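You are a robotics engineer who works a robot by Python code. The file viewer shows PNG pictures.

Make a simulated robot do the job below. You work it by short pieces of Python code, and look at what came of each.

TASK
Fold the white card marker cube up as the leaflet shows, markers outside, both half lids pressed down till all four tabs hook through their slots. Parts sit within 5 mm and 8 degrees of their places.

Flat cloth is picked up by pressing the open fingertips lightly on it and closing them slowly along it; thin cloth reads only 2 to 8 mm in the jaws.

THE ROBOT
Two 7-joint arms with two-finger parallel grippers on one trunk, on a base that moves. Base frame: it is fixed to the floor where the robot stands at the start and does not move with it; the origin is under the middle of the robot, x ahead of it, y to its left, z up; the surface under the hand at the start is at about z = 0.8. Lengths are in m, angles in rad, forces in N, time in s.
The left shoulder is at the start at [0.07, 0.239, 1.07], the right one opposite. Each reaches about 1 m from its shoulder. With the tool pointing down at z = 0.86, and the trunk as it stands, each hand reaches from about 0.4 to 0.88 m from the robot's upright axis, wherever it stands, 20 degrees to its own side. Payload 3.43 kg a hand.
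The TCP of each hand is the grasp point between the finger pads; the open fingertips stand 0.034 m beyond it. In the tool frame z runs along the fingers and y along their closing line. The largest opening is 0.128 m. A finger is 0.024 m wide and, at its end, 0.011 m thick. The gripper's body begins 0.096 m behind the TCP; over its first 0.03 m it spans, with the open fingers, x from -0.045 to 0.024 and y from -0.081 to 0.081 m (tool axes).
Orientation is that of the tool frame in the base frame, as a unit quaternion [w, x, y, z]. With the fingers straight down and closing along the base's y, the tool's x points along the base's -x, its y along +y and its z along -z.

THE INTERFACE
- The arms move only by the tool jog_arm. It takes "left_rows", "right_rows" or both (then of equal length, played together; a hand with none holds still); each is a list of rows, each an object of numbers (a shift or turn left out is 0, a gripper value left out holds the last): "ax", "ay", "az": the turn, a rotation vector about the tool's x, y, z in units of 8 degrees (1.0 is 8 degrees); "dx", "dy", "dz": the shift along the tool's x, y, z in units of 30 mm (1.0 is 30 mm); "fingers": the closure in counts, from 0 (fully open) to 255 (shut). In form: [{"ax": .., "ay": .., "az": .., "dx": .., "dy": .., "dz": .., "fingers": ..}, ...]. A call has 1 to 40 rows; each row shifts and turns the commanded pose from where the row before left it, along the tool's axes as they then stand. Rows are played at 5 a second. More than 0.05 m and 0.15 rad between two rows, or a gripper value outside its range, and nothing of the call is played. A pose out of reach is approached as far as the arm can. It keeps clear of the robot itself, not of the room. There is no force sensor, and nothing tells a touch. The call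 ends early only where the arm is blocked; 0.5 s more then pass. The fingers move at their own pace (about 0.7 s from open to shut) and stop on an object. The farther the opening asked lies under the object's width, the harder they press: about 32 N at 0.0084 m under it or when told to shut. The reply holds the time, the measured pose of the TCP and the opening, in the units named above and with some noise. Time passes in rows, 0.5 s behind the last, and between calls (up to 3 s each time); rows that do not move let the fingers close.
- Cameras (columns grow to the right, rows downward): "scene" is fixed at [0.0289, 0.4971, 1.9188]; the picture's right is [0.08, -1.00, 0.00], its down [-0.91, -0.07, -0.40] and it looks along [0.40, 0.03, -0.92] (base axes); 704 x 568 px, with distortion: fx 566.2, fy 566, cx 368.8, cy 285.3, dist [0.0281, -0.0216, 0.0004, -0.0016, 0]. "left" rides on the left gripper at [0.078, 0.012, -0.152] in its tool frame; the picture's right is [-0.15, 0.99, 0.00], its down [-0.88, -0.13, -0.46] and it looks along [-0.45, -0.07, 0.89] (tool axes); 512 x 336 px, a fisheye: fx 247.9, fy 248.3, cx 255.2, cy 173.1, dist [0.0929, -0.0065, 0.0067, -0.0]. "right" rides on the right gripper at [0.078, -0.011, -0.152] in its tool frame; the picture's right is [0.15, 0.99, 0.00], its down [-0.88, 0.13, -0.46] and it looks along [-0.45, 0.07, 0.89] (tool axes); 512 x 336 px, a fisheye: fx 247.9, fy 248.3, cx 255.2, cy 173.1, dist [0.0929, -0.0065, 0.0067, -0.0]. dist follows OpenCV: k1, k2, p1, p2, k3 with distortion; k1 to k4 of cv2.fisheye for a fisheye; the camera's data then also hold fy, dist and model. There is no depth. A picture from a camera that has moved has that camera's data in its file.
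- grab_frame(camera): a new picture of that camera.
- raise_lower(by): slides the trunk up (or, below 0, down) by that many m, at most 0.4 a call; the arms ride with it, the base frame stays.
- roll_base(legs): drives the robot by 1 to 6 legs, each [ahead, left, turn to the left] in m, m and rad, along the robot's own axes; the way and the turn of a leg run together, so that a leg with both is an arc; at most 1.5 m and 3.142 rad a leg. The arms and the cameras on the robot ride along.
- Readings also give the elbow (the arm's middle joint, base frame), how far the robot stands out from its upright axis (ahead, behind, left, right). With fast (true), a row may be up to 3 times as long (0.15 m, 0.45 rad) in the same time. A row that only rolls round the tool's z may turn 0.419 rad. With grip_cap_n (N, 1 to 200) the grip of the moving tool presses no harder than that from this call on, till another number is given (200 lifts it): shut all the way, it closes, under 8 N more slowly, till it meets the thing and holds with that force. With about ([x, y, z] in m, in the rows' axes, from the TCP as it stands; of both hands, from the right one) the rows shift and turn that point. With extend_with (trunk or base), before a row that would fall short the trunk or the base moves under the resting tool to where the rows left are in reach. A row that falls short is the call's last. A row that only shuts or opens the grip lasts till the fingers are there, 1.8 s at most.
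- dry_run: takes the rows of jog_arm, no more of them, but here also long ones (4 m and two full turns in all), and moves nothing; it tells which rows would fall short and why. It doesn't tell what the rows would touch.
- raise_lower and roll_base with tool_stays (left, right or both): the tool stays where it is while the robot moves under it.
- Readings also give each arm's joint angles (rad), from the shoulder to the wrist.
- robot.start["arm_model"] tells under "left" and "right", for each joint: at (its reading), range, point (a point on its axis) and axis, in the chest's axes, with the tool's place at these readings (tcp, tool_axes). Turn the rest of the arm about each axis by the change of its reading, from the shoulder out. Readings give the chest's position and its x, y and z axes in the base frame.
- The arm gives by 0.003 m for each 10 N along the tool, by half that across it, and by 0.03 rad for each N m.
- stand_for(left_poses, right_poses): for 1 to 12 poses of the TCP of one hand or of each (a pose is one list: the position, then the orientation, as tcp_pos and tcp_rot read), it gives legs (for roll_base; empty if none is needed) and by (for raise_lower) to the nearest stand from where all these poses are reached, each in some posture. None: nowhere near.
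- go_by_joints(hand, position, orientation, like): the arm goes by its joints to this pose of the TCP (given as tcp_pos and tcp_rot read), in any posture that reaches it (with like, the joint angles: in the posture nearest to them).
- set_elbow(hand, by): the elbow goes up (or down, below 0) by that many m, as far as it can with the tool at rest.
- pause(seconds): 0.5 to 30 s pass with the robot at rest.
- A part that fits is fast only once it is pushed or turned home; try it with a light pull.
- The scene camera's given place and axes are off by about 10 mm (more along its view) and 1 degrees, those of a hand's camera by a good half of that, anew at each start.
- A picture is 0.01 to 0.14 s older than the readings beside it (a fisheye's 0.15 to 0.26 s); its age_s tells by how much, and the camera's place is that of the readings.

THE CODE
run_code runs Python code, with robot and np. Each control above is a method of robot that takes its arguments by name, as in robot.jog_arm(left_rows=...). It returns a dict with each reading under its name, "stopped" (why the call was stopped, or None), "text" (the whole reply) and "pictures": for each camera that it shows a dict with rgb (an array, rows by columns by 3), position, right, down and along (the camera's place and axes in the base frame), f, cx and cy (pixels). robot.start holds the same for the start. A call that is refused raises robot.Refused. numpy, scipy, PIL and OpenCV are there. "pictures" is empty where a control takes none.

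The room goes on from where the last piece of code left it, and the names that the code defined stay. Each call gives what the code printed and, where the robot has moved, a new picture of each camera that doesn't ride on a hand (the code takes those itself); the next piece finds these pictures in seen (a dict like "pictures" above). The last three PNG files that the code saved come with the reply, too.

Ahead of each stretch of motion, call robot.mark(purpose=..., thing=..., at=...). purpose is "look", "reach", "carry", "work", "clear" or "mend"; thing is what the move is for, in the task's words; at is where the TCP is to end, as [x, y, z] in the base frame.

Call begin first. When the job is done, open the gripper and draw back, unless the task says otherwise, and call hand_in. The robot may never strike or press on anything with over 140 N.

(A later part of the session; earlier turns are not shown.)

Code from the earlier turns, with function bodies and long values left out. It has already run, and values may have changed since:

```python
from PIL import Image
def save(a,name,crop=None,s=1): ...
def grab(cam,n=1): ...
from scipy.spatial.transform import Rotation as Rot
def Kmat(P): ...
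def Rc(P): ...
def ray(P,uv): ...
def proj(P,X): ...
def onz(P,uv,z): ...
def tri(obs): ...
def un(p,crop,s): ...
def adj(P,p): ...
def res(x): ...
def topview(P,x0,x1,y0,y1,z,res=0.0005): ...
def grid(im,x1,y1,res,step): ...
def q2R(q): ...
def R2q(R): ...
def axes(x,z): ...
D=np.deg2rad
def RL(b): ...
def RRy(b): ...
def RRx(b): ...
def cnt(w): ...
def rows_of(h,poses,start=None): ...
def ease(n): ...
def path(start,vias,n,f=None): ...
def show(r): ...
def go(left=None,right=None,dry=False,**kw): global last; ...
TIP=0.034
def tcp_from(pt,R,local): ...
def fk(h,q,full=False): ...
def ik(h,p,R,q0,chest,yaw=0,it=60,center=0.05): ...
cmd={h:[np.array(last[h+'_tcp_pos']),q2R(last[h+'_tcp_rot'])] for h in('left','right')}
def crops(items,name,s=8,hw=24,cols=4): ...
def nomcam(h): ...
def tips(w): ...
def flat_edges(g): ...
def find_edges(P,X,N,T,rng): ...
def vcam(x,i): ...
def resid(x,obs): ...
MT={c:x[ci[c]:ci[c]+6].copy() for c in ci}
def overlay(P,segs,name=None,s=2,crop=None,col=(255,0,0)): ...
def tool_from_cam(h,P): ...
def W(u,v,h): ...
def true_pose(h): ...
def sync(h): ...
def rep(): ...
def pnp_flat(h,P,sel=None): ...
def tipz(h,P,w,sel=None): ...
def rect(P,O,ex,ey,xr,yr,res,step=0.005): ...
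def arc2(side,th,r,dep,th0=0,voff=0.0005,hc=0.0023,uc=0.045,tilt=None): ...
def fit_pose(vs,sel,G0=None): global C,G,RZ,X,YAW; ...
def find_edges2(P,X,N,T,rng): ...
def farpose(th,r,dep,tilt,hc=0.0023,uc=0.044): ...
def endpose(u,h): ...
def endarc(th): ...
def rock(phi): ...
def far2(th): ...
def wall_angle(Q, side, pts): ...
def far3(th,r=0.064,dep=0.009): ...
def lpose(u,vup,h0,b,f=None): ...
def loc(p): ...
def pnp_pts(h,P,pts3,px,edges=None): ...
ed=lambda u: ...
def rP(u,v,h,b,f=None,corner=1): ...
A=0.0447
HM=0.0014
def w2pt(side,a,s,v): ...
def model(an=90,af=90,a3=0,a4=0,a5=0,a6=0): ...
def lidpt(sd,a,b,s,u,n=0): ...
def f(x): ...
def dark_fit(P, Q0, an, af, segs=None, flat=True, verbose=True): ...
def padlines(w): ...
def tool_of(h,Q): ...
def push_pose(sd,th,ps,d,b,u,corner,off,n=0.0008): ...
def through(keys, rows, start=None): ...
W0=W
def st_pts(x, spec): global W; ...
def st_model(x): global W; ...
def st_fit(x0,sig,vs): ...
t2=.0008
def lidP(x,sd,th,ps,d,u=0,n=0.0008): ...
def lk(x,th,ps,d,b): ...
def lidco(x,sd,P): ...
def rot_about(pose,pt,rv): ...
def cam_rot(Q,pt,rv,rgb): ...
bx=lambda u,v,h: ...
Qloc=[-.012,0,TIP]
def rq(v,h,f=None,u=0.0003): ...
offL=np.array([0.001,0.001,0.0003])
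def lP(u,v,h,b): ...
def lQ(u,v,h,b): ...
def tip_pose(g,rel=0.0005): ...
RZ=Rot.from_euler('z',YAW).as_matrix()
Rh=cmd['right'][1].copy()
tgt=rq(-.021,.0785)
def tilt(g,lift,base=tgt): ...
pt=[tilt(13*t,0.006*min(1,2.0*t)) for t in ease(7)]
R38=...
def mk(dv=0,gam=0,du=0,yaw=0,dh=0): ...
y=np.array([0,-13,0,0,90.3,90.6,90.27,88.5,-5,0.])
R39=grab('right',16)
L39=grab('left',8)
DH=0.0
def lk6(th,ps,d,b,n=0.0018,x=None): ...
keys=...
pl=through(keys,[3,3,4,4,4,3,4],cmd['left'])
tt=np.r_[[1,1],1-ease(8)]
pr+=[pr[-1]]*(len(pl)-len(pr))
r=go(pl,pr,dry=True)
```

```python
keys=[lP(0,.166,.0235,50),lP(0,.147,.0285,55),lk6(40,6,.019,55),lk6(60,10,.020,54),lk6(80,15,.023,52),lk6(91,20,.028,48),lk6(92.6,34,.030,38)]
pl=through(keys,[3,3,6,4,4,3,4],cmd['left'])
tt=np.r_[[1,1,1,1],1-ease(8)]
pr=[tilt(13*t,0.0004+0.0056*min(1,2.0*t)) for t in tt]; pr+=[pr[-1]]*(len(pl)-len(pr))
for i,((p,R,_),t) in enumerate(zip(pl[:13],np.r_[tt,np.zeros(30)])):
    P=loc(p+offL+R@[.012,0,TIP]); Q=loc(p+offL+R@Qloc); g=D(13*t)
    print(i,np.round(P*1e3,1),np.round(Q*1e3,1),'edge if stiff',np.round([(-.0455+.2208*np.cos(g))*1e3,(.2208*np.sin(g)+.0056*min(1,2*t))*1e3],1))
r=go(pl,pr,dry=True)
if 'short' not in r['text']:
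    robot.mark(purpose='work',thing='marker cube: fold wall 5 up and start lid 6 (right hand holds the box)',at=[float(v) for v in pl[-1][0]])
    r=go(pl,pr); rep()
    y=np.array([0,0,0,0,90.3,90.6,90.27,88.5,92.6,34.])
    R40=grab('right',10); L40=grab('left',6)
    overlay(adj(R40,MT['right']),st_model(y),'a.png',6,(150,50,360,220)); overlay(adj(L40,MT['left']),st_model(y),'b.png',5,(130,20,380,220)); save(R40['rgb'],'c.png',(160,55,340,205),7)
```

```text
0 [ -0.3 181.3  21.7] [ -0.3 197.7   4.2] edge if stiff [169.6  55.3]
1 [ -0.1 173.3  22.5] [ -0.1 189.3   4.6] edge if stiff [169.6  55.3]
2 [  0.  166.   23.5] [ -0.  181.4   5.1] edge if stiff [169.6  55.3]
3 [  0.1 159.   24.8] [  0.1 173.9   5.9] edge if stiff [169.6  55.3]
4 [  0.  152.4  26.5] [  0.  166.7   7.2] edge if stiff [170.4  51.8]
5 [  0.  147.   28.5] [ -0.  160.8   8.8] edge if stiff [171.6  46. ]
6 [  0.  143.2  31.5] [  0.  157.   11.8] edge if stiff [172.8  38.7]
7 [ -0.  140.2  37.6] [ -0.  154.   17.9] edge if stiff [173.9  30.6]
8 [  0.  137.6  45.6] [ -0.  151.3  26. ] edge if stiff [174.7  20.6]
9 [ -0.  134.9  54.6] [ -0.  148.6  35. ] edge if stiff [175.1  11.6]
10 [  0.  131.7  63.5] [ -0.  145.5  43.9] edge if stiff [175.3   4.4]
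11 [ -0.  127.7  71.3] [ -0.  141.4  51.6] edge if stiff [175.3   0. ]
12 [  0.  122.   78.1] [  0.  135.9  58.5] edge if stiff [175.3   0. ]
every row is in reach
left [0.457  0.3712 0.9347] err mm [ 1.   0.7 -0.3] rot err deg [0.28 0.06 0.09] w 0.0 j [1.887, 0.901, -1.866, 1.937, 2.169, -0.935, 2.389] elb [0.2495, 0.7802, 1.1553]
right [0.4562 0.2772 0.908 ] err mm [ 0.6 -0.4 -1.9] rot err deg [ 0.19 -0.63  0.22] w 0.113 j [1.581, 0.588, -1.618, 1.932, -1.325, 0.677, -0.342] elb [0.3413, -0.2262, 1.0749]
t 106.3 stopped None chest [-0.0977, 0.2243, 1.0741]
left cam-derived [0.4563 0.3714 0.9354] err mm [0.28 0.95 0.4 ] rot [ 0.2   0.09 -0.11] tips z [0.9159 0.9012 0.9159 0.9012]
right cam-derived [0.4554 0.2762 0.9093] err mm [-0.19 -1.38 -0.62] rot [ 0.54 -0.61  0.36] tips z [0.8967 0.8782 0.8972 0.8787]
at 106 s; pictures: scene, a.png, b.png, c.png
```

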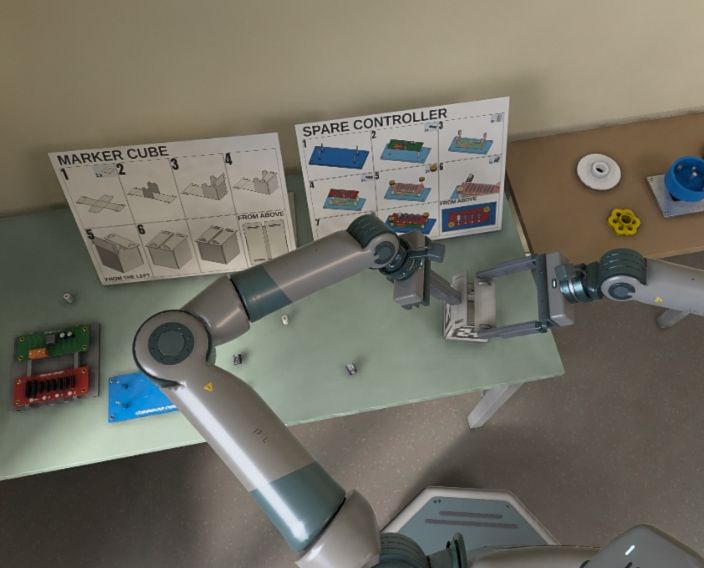

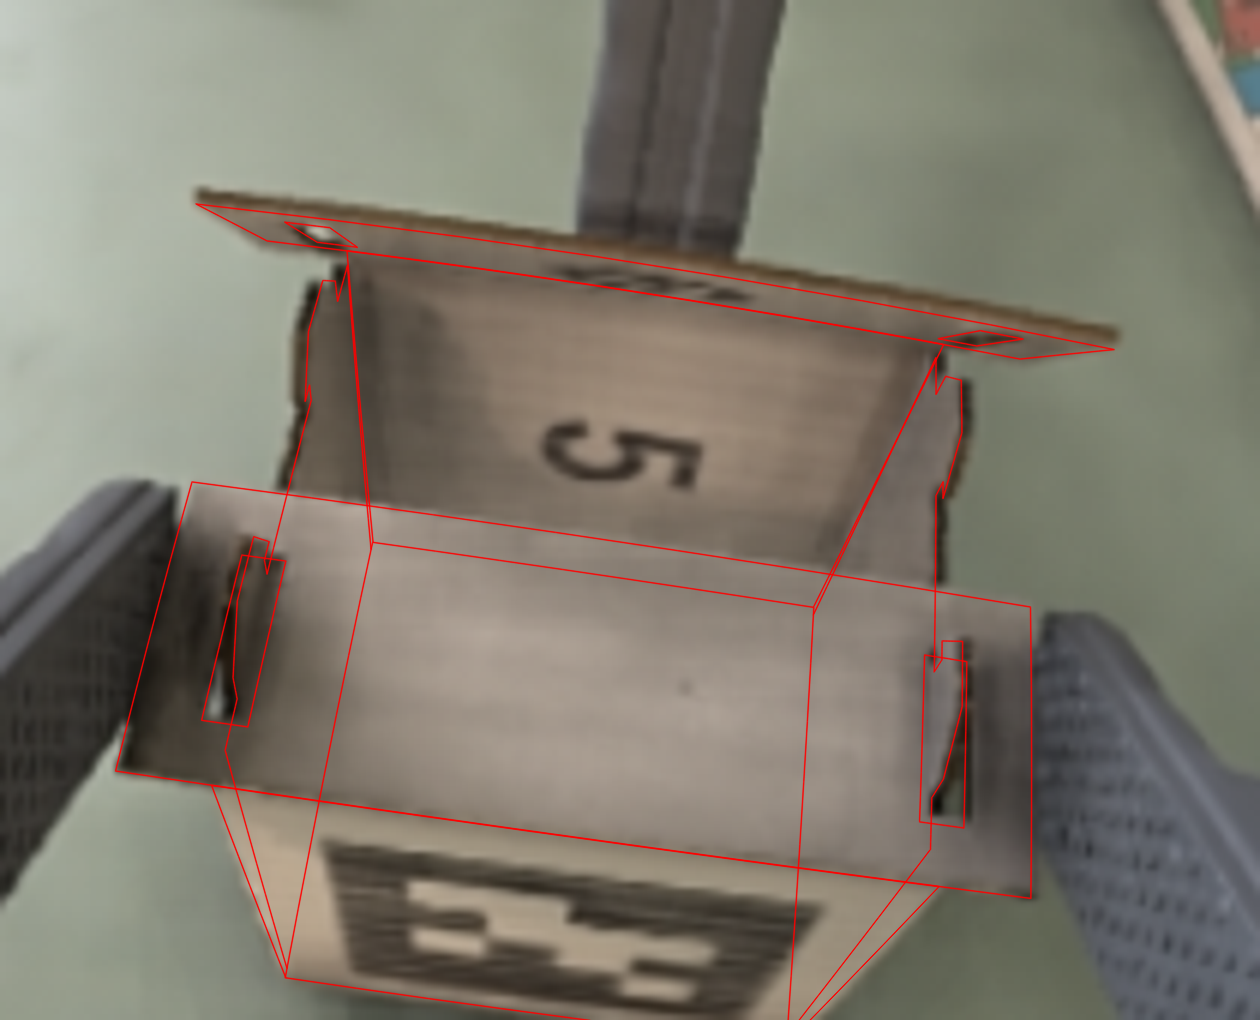

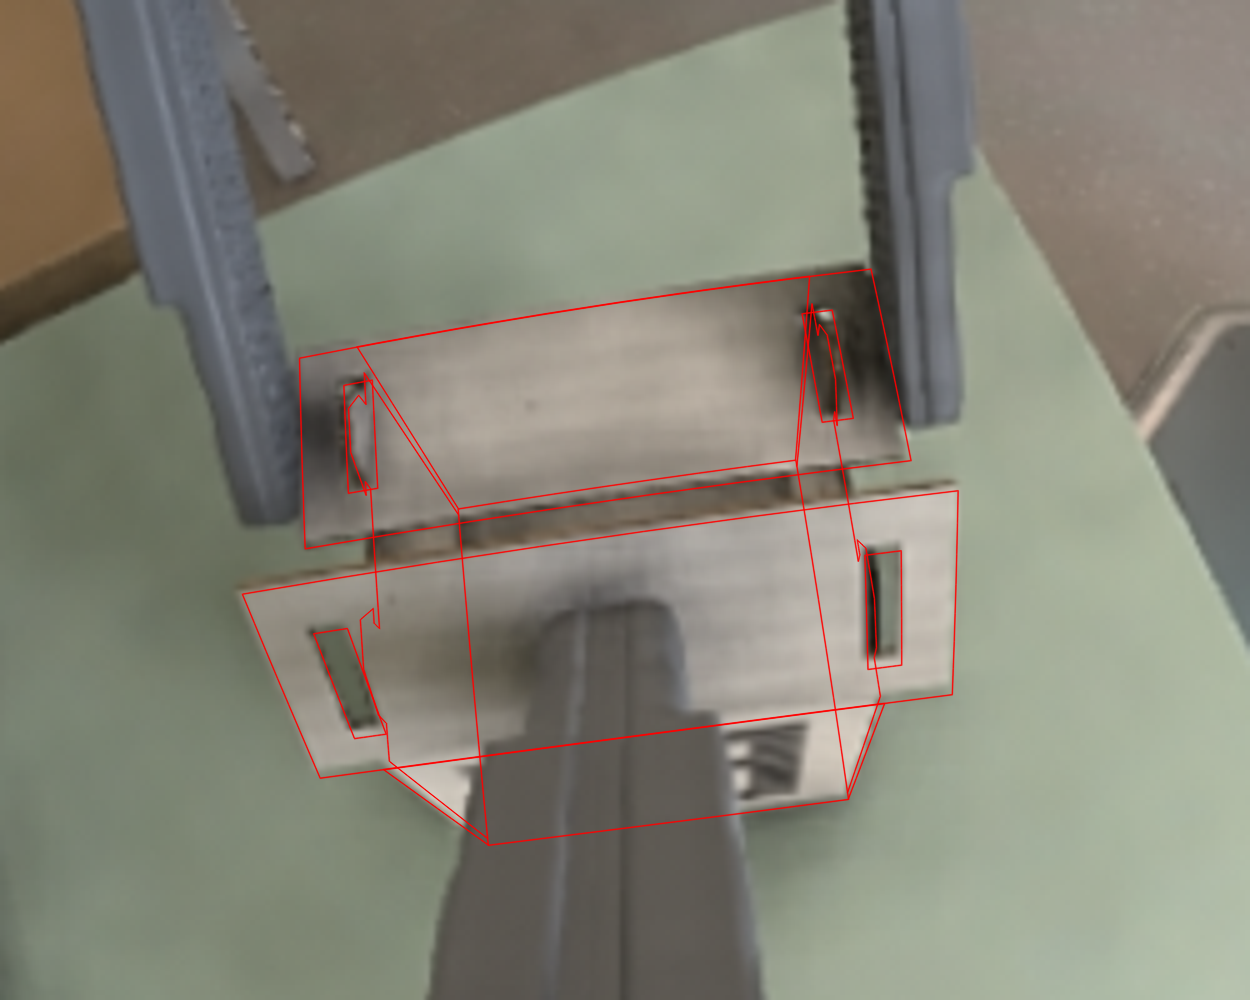

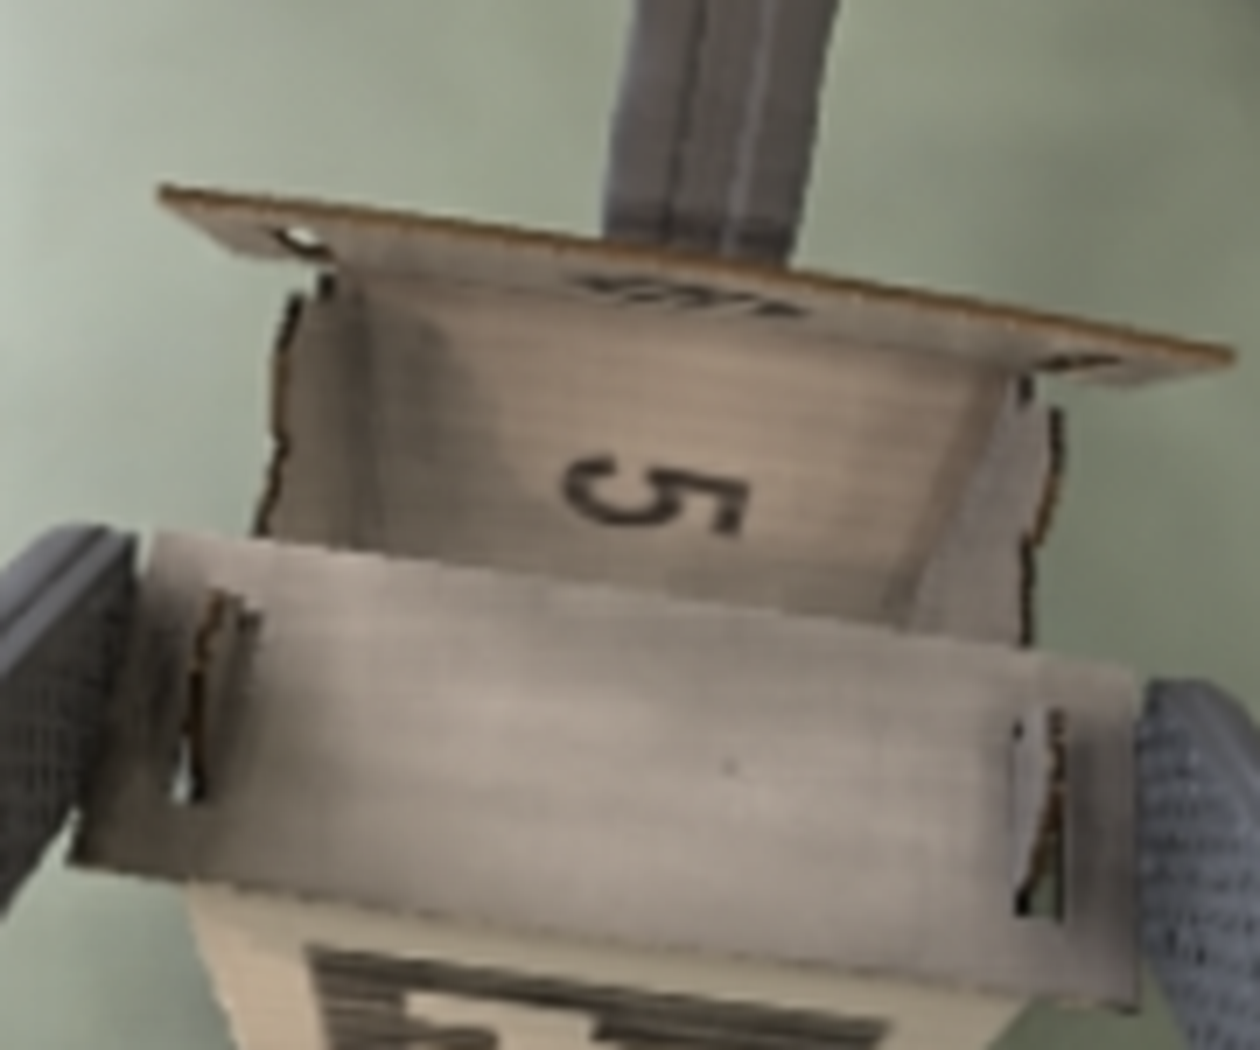

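```python
rs=[(('l',1,.0412,-.0566,0),(160,190)),(('l',1,.0412,.0566,0),(1235,354)),(('l',1,0,-.0566,-t2),(238,250)),(('l',1,0,.0566,-t2),(1130,385)),
    (('w',-1,.088,.039),(327,277)),(('w',1,.088,.039),(1025,378)),(('l',-1,.0412,-.0566,t2),(155,531)),(('l',-1,.0412,.0566,t2),(1133,672)),(('l',-1,0,-.0566,0),(68,862)),(('l',-1,0,.0566,0),(1137,1008))]
ls=[(('l',1,.0412,.0566,0),(237,588)),(('l',1,.0412,-.0566,0),(957,483)),(('l',1,0,.0566,t2),(320,776)),(('l',1,0,-.0566,t2),(950,692)),
    (('l',1,.0314,.0476,t2),(310,628)),(('l',1,.0314,-.0476,t2),(899,546)),(('l',-1,0,-.0566,t2),(868,265)),(('l',-1,.0412,-.0566,0),(907,458)),(('l',-1,.0412,.0566,0),(302,548))]
xs9,Qf9=st_fit(y,np.array([.005,1,.002,1,1,1,2,2,3,10]),[(adj(R40,MT['right']),[a for a,b in rs],np.array([un(b,(160,55),7) for a,b in rs])),(adj(L40,MT['left']),[a for a,b in ls],np.array([un(b,(130,20),5) for a,b in ls]))])
for sd in(-1,1):
    for s,v in((.1005,.025),(.093,.0315)): print(sd,s,v,lidco(xs9,1,st_pts(xs9,[('w',sd,s,v)])[0])*1e3)
p,R=tool_of('left',Qf9[1]); print('P',lidco(xs9,1,p+R@[.012,0,TIP])*1e3,'Q',lidco(xs9,1,p+R@Qloc)*1e3)
Pc=cmd['left'][0]+offL+cmd['left'][1]@[.012,0,TIP]; print('P cmd',lidco(xs9,1,Pc)*1e3)
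k=[lk6(92.4,48,.030,26),lk6(92.2,60,.030,17),lk6(91.9,74,.030,7),lk6(91.6,88.4,.030,0)]
pl=through(k,[3,3,3,4],cmd['left'])
r=go(pl,None,dry=True)
S40=grab('scene',8); save(S40['rgb'],'a.png',(340,190,640,370),4.5)
```

```text
dv,gam,du,yaw,an,af,a3,a4,a5,a6 [-0.0006 -0.5437  0.0002  0.1841 89.8272 90.6245 91.0085 90.0078 92.1454 32.6913] cost 6.410609019170376
[[-0.0001  0.0005  0.0001 -0.0002 -0.0004  0.0007]
 [ 0.0001  0.0004 -0.0003 -0.      0.0003 -0.0005]]
-1 0.1005 0.025 [ 18.5034 -45.0031  -7.0463]
-1 0.093 0.0315 [  8.6345 -44.9805  -5.9954]
1 0.1005 0.025 [18.4989 43.6046 -7.0494]
1 0.093 0.0315 [ 8.6303 43.6864 -5.9984]
P [28.7629 -1.0492  1.7774] Q [ 5.7898 -0.9894  8.7225]
P cmd [28.903  -0.1433  1.2961]
every row is in reach
at 106 s; pictures: scene, a.png
```

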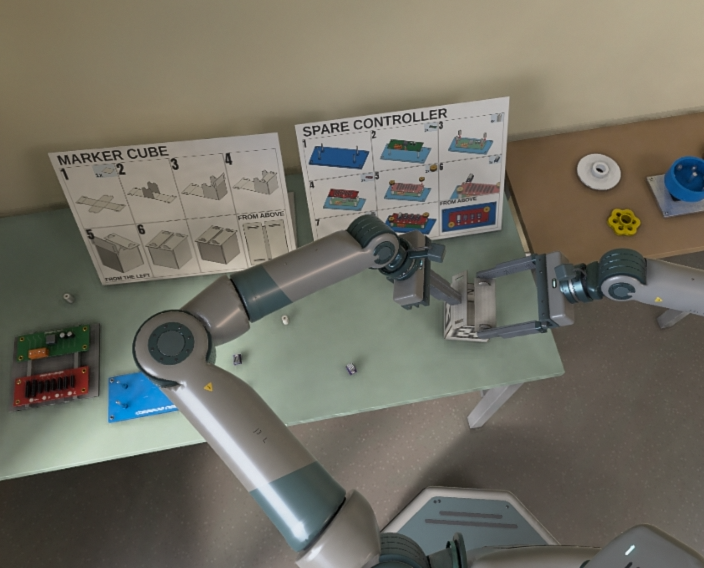

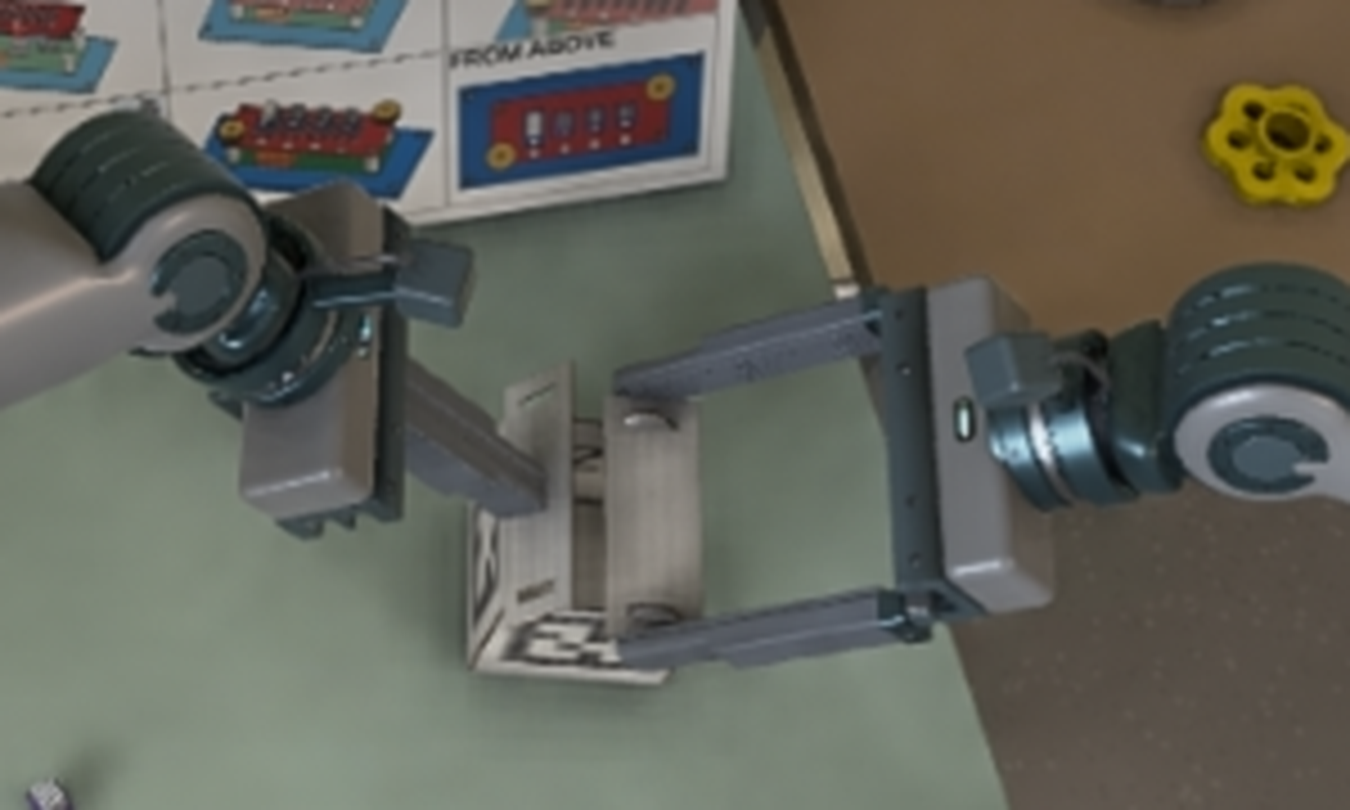

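```python
k=[lk6(92.3,44,.029,29,.0014,xs9),lk6(92.3,55,.029,20,.0014,xs9)]
pl=through(k,[3,3],cmd['left'])
for p,R,_ in pl: print(np.round(loc(p+offL+R@[.012,0,TIP])*1e3,1))
robot.mark(purpose='work',thing='marker cube: fold lid 6 down over the tabs',at=[float(v) for v in pl[-1][0]])
r=go(pl,None); rep()
y=xs9.copy(); y[8:10]=92.3,55
R41=grab('right',10); L41=grab('left',8)
overlay(dict(Qf9[0],rgb=R41['rgb']),st_model(y),'a.png',7,(160,55,340,205)); save(L41['rgb'],'b.png',(140,60,360,200),6); save(R41['rgb'],'c.png',(170,65,350,165),7)
```

```text
[  0.1  22.5 114.8]
[  0.1  20.9 113.7]
[  0.2  19.4 112.4]
[  0.2  18.1 111. ]
[  0.2  16.9 109.6]
[  0.2  15.8 108.2]
left [0.4588 0.3555 0.9347] err mm [ 2.9  0.9 -1. ] rot err deg [ 0.13 -0.1   0.58] w 0.0 j [2.033, 0.714, -1.974, 1.93, 2.035, -1.063, 2.618] elb [0.2786, 0.7198, 1.2135]
right [0.4557 0.2768 0.9079] err mm [ 0.1 -0.8 -2. ] rot err deg [ 0.22 -0.52  0.36] w 0.113 j [1.58, 0.588, -1.621, 1.934, -1.328, 0.675, -0.34] elb [0.3426, -0.2241, 1.0763]
t 108.0 stopped None chest [-0.0984, 0.2256, 1.0749]
left cam-derived [0.4574 0.3548 0.9374] err mm [1.6  0.18 1.71] rot [0.01 0.   0.29] tips z [0.9096 0.9014 0.9096 0.9014]
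right cam-derived [0.4549 0.2758 0.9093] err mm [-0.75 -1.81 -0.64] rot [ 0.53 -0.58  0.33] tips z [0.8967 0.8782 0.8972 0.8787]
at 108 s; pictures: scene, a.png, b.png, c.png
```

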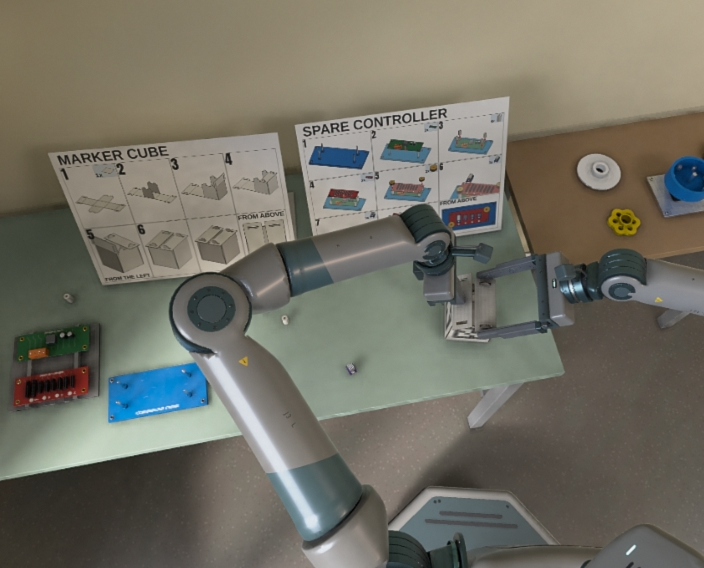

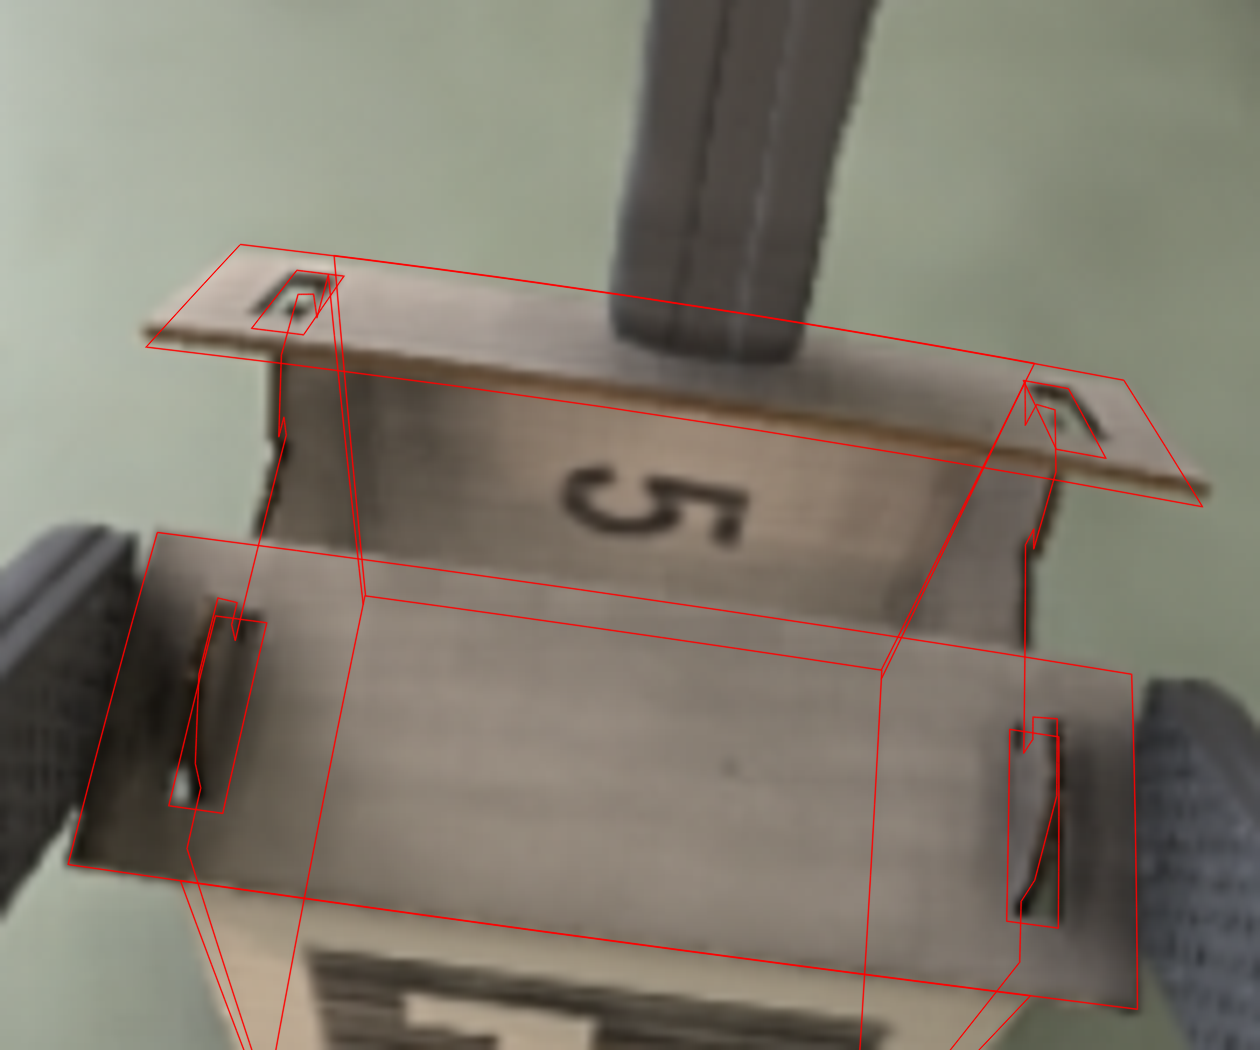

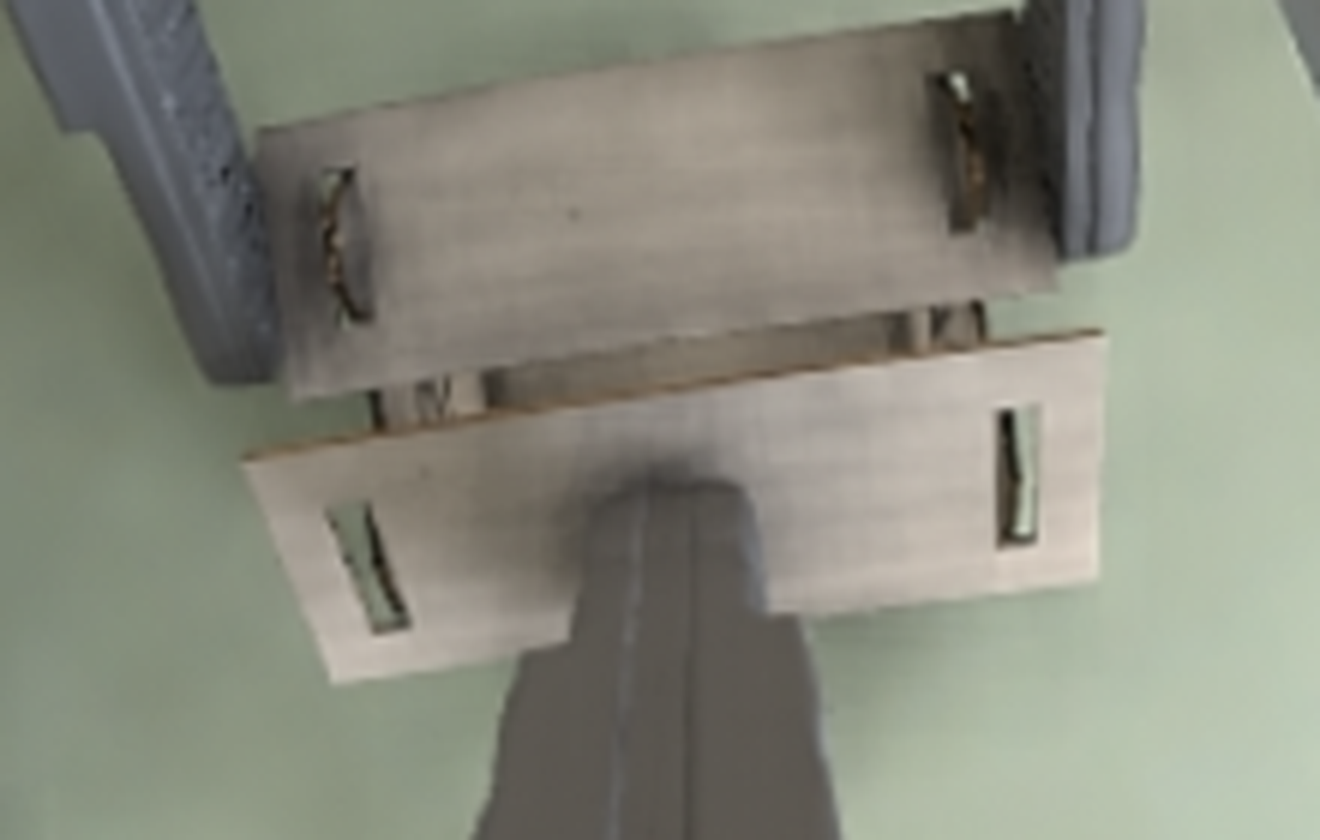

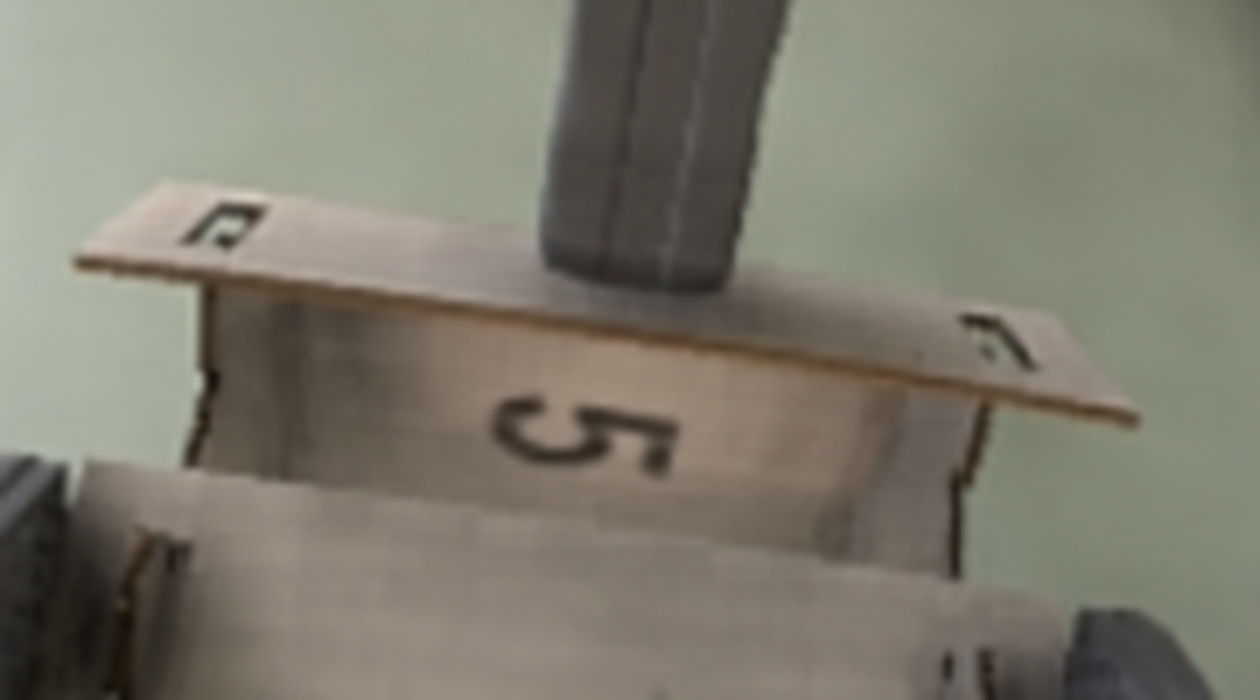

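```python
R41=grab('right',24); L41=grab('left',24)
rs=[(('l',1,.0412,-.0566,0),(143,330)),(('l',1,.0412,.0566,0),(1209,490)),(('l',1,0,-.0566,t2),(233,250)),(('l',1,0,.0566,t2),(1122,381)),
    (('w',-1,.088,.014),(281,455)),(('l',-1,.0412,-.0566,t2),(155,531)),(('l',-1,.0412,.0566,t2),(1133,672)),(('l',-1,0,-.0566,0),(68,862)),(('l',-1,0,.0566,0),(1137,1008))]
ls=[(('l',1,.0412,.0566,0),(243,459)),(('l',1,.0412,-.0566,0),(1103,331)),(('l',1,0,.0566,t2),(332,684)),(('l',1,0,-.0566,t2),(1098,578)),
    (('l',1,.0314,.0476,t2),(326,508)),(('l',1,.0314,-.0476,t2),(1041,405)),(('l',1,.0081,.0476,t2),(373,634)),(('l',1,.0081,-.0476,t2),(1037,543)),(('l',-1,0,-.0566,t2),(1012,10)),(('l',-1,0,.0566,t2),(258,130)),(('l',-1,.0412,-.0566,0),(1058,287)),(('l',-1,.0412,.0566,0),(291,398))]
xs10,Qf10=st_fit(y,np.array([.005,1,.002,1,.3,.3,2,2,3,10]),[(dict(Qf9[0],rgb=R41['rgb']),[a for a,b in rs],np.array([un(b,(160,55),7) for a,b in rs])),(adj(L41,MT['left']),[a for a,b in ls],np.array([un(b,(140,60),6) for a,b in ls]))])
for sd in(-1,1):
    for s,v in((.1005,.025),(.093,.0315)): print(sd,s,v,lidco(xs10,1,st_pts(xs10,[('w',sd,s,v)])[0])*1e3)
p,R=tool_of('left',Qf10[1]); print('P',lidco(xs10,1,p+R@[.012,0,TIP])*1e3,'Q',lidco(xs10,1,p+R@Qloc)*1e3)
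def pair(Q,x,crop,s):
    a=np.array(Image.fromarray(Q['rgb']).crop(crop).resize(((crop[2]-crop[0])*s,(crop[3]-crop[1])*s),Image.BICUBIC))
    return np.hstack([a,overlay(Q,st_model(x),None,s,crop)])
save(pair(Qf10[1],xs10,(186,136,216,172),22),'a.png'); save(pair(Qf10[0],xs10,(298,102,328,126),22),'b.png'); save(pair(Qf10[1],xs10,(294,120,324,156),22),'c.png')
```

```text
dv,gam,du,yaw,an,af,a3,a4,a5,a6 [-0.0039 -0.4998  0.      0.4536 89.8725 90.6245 92.5622 88.655  91.6724 51.2868] cost 7.419633694663486
[[-0.0002  0.0006 -0.0004 -0.0001 -0.     -0.0005]
 [-0.0001  0.0013 -0.0003 -0.0003  0.0001  0.0004]]
-1 0.1005 0.025 [ 20.3512 -44.9237  -1.4049]
-1 0.093 0.0315 [ 10.645 -44.907  -3.476]
1 0.1005 0.025 [20.3478 43.6046 -1.4095]
1 0.093 0.0315 [10.6418 43.6864 -3.4802]
P [28.0175  1.2339  2.3324] Q [5.0146 1.3078 9.1782]
at 108 s; pictures: a.png, b.png, c.png
```

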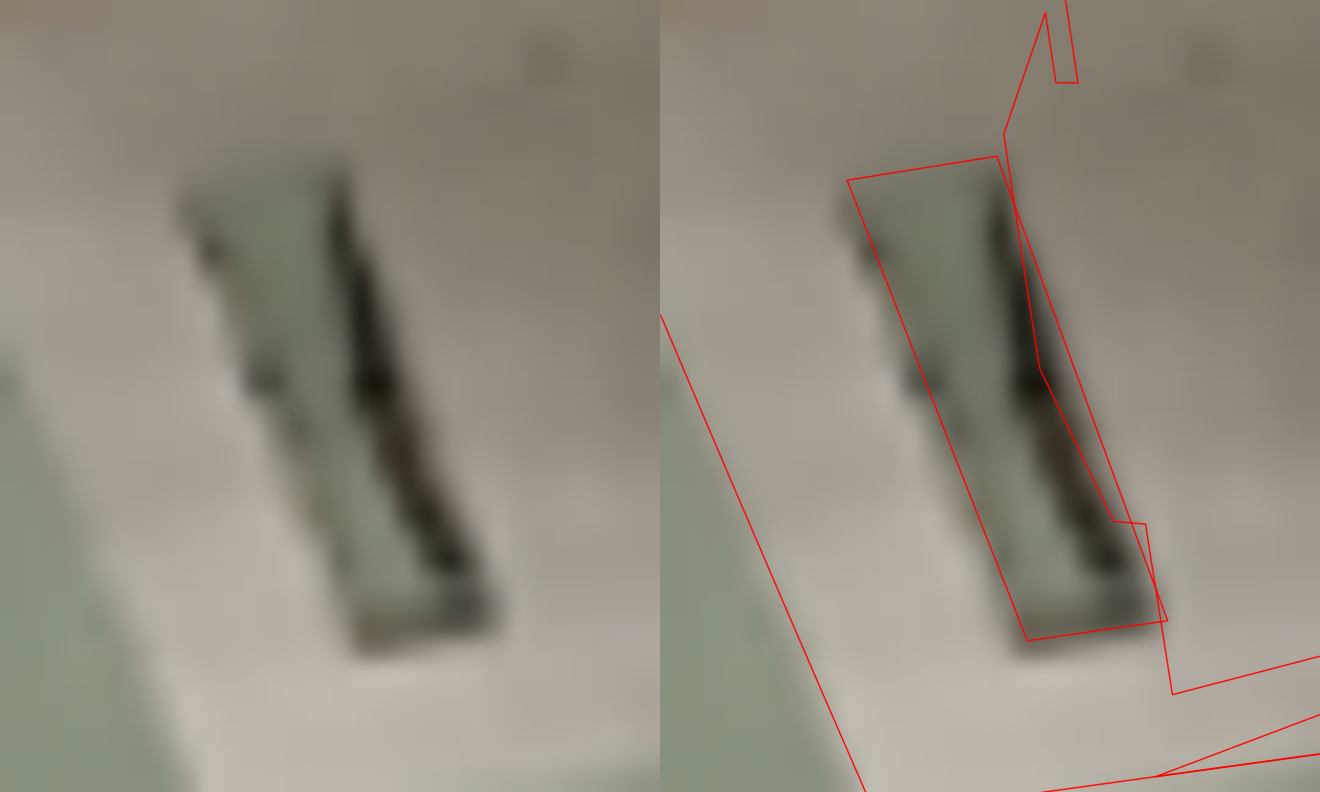

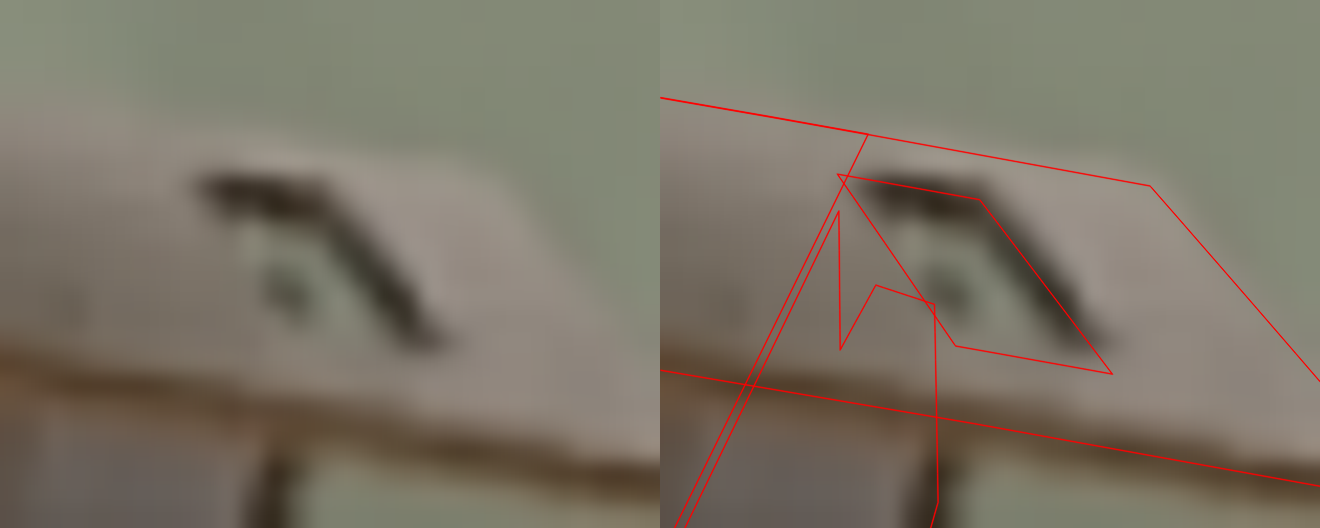

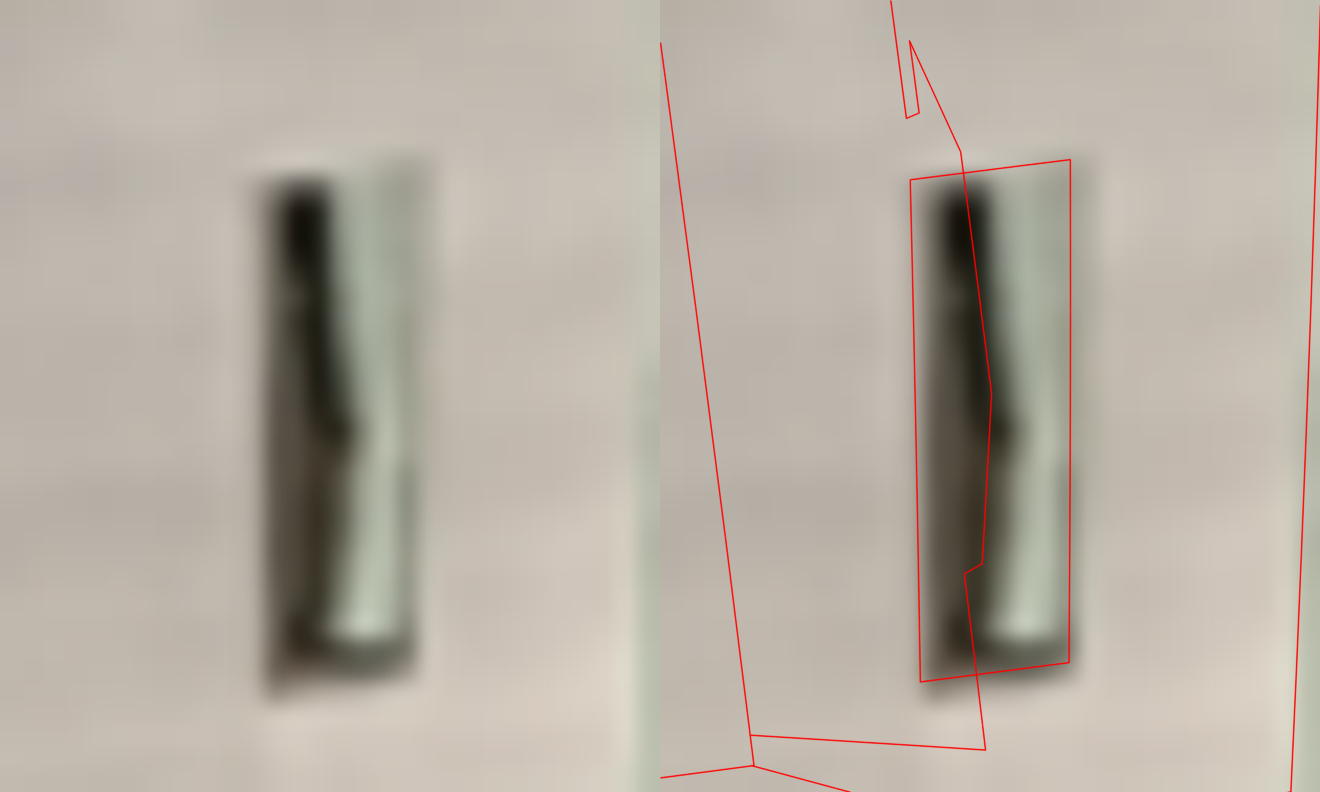

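```python
def gam(a,g=0.7): return (255*(a/255.)**g).astype(np.uint8)
save(gam(np.hstack([P['rgb'][105:185,178:212] for P in(R39,R40,R41)])),'a.png',s=12)
save(gam(np.hstack([P['rgb'][120:200,290:324] for P in(R39,R40,R41)])),'b.png',s=12)
save(gam(np.hstack([L41['rgb'][80:128,180:214],L41['rgb'][64:112,284:318]])),'c.png',s=18)
```

```text
at 108 s; pictures: a.png, b.png, c.png
```

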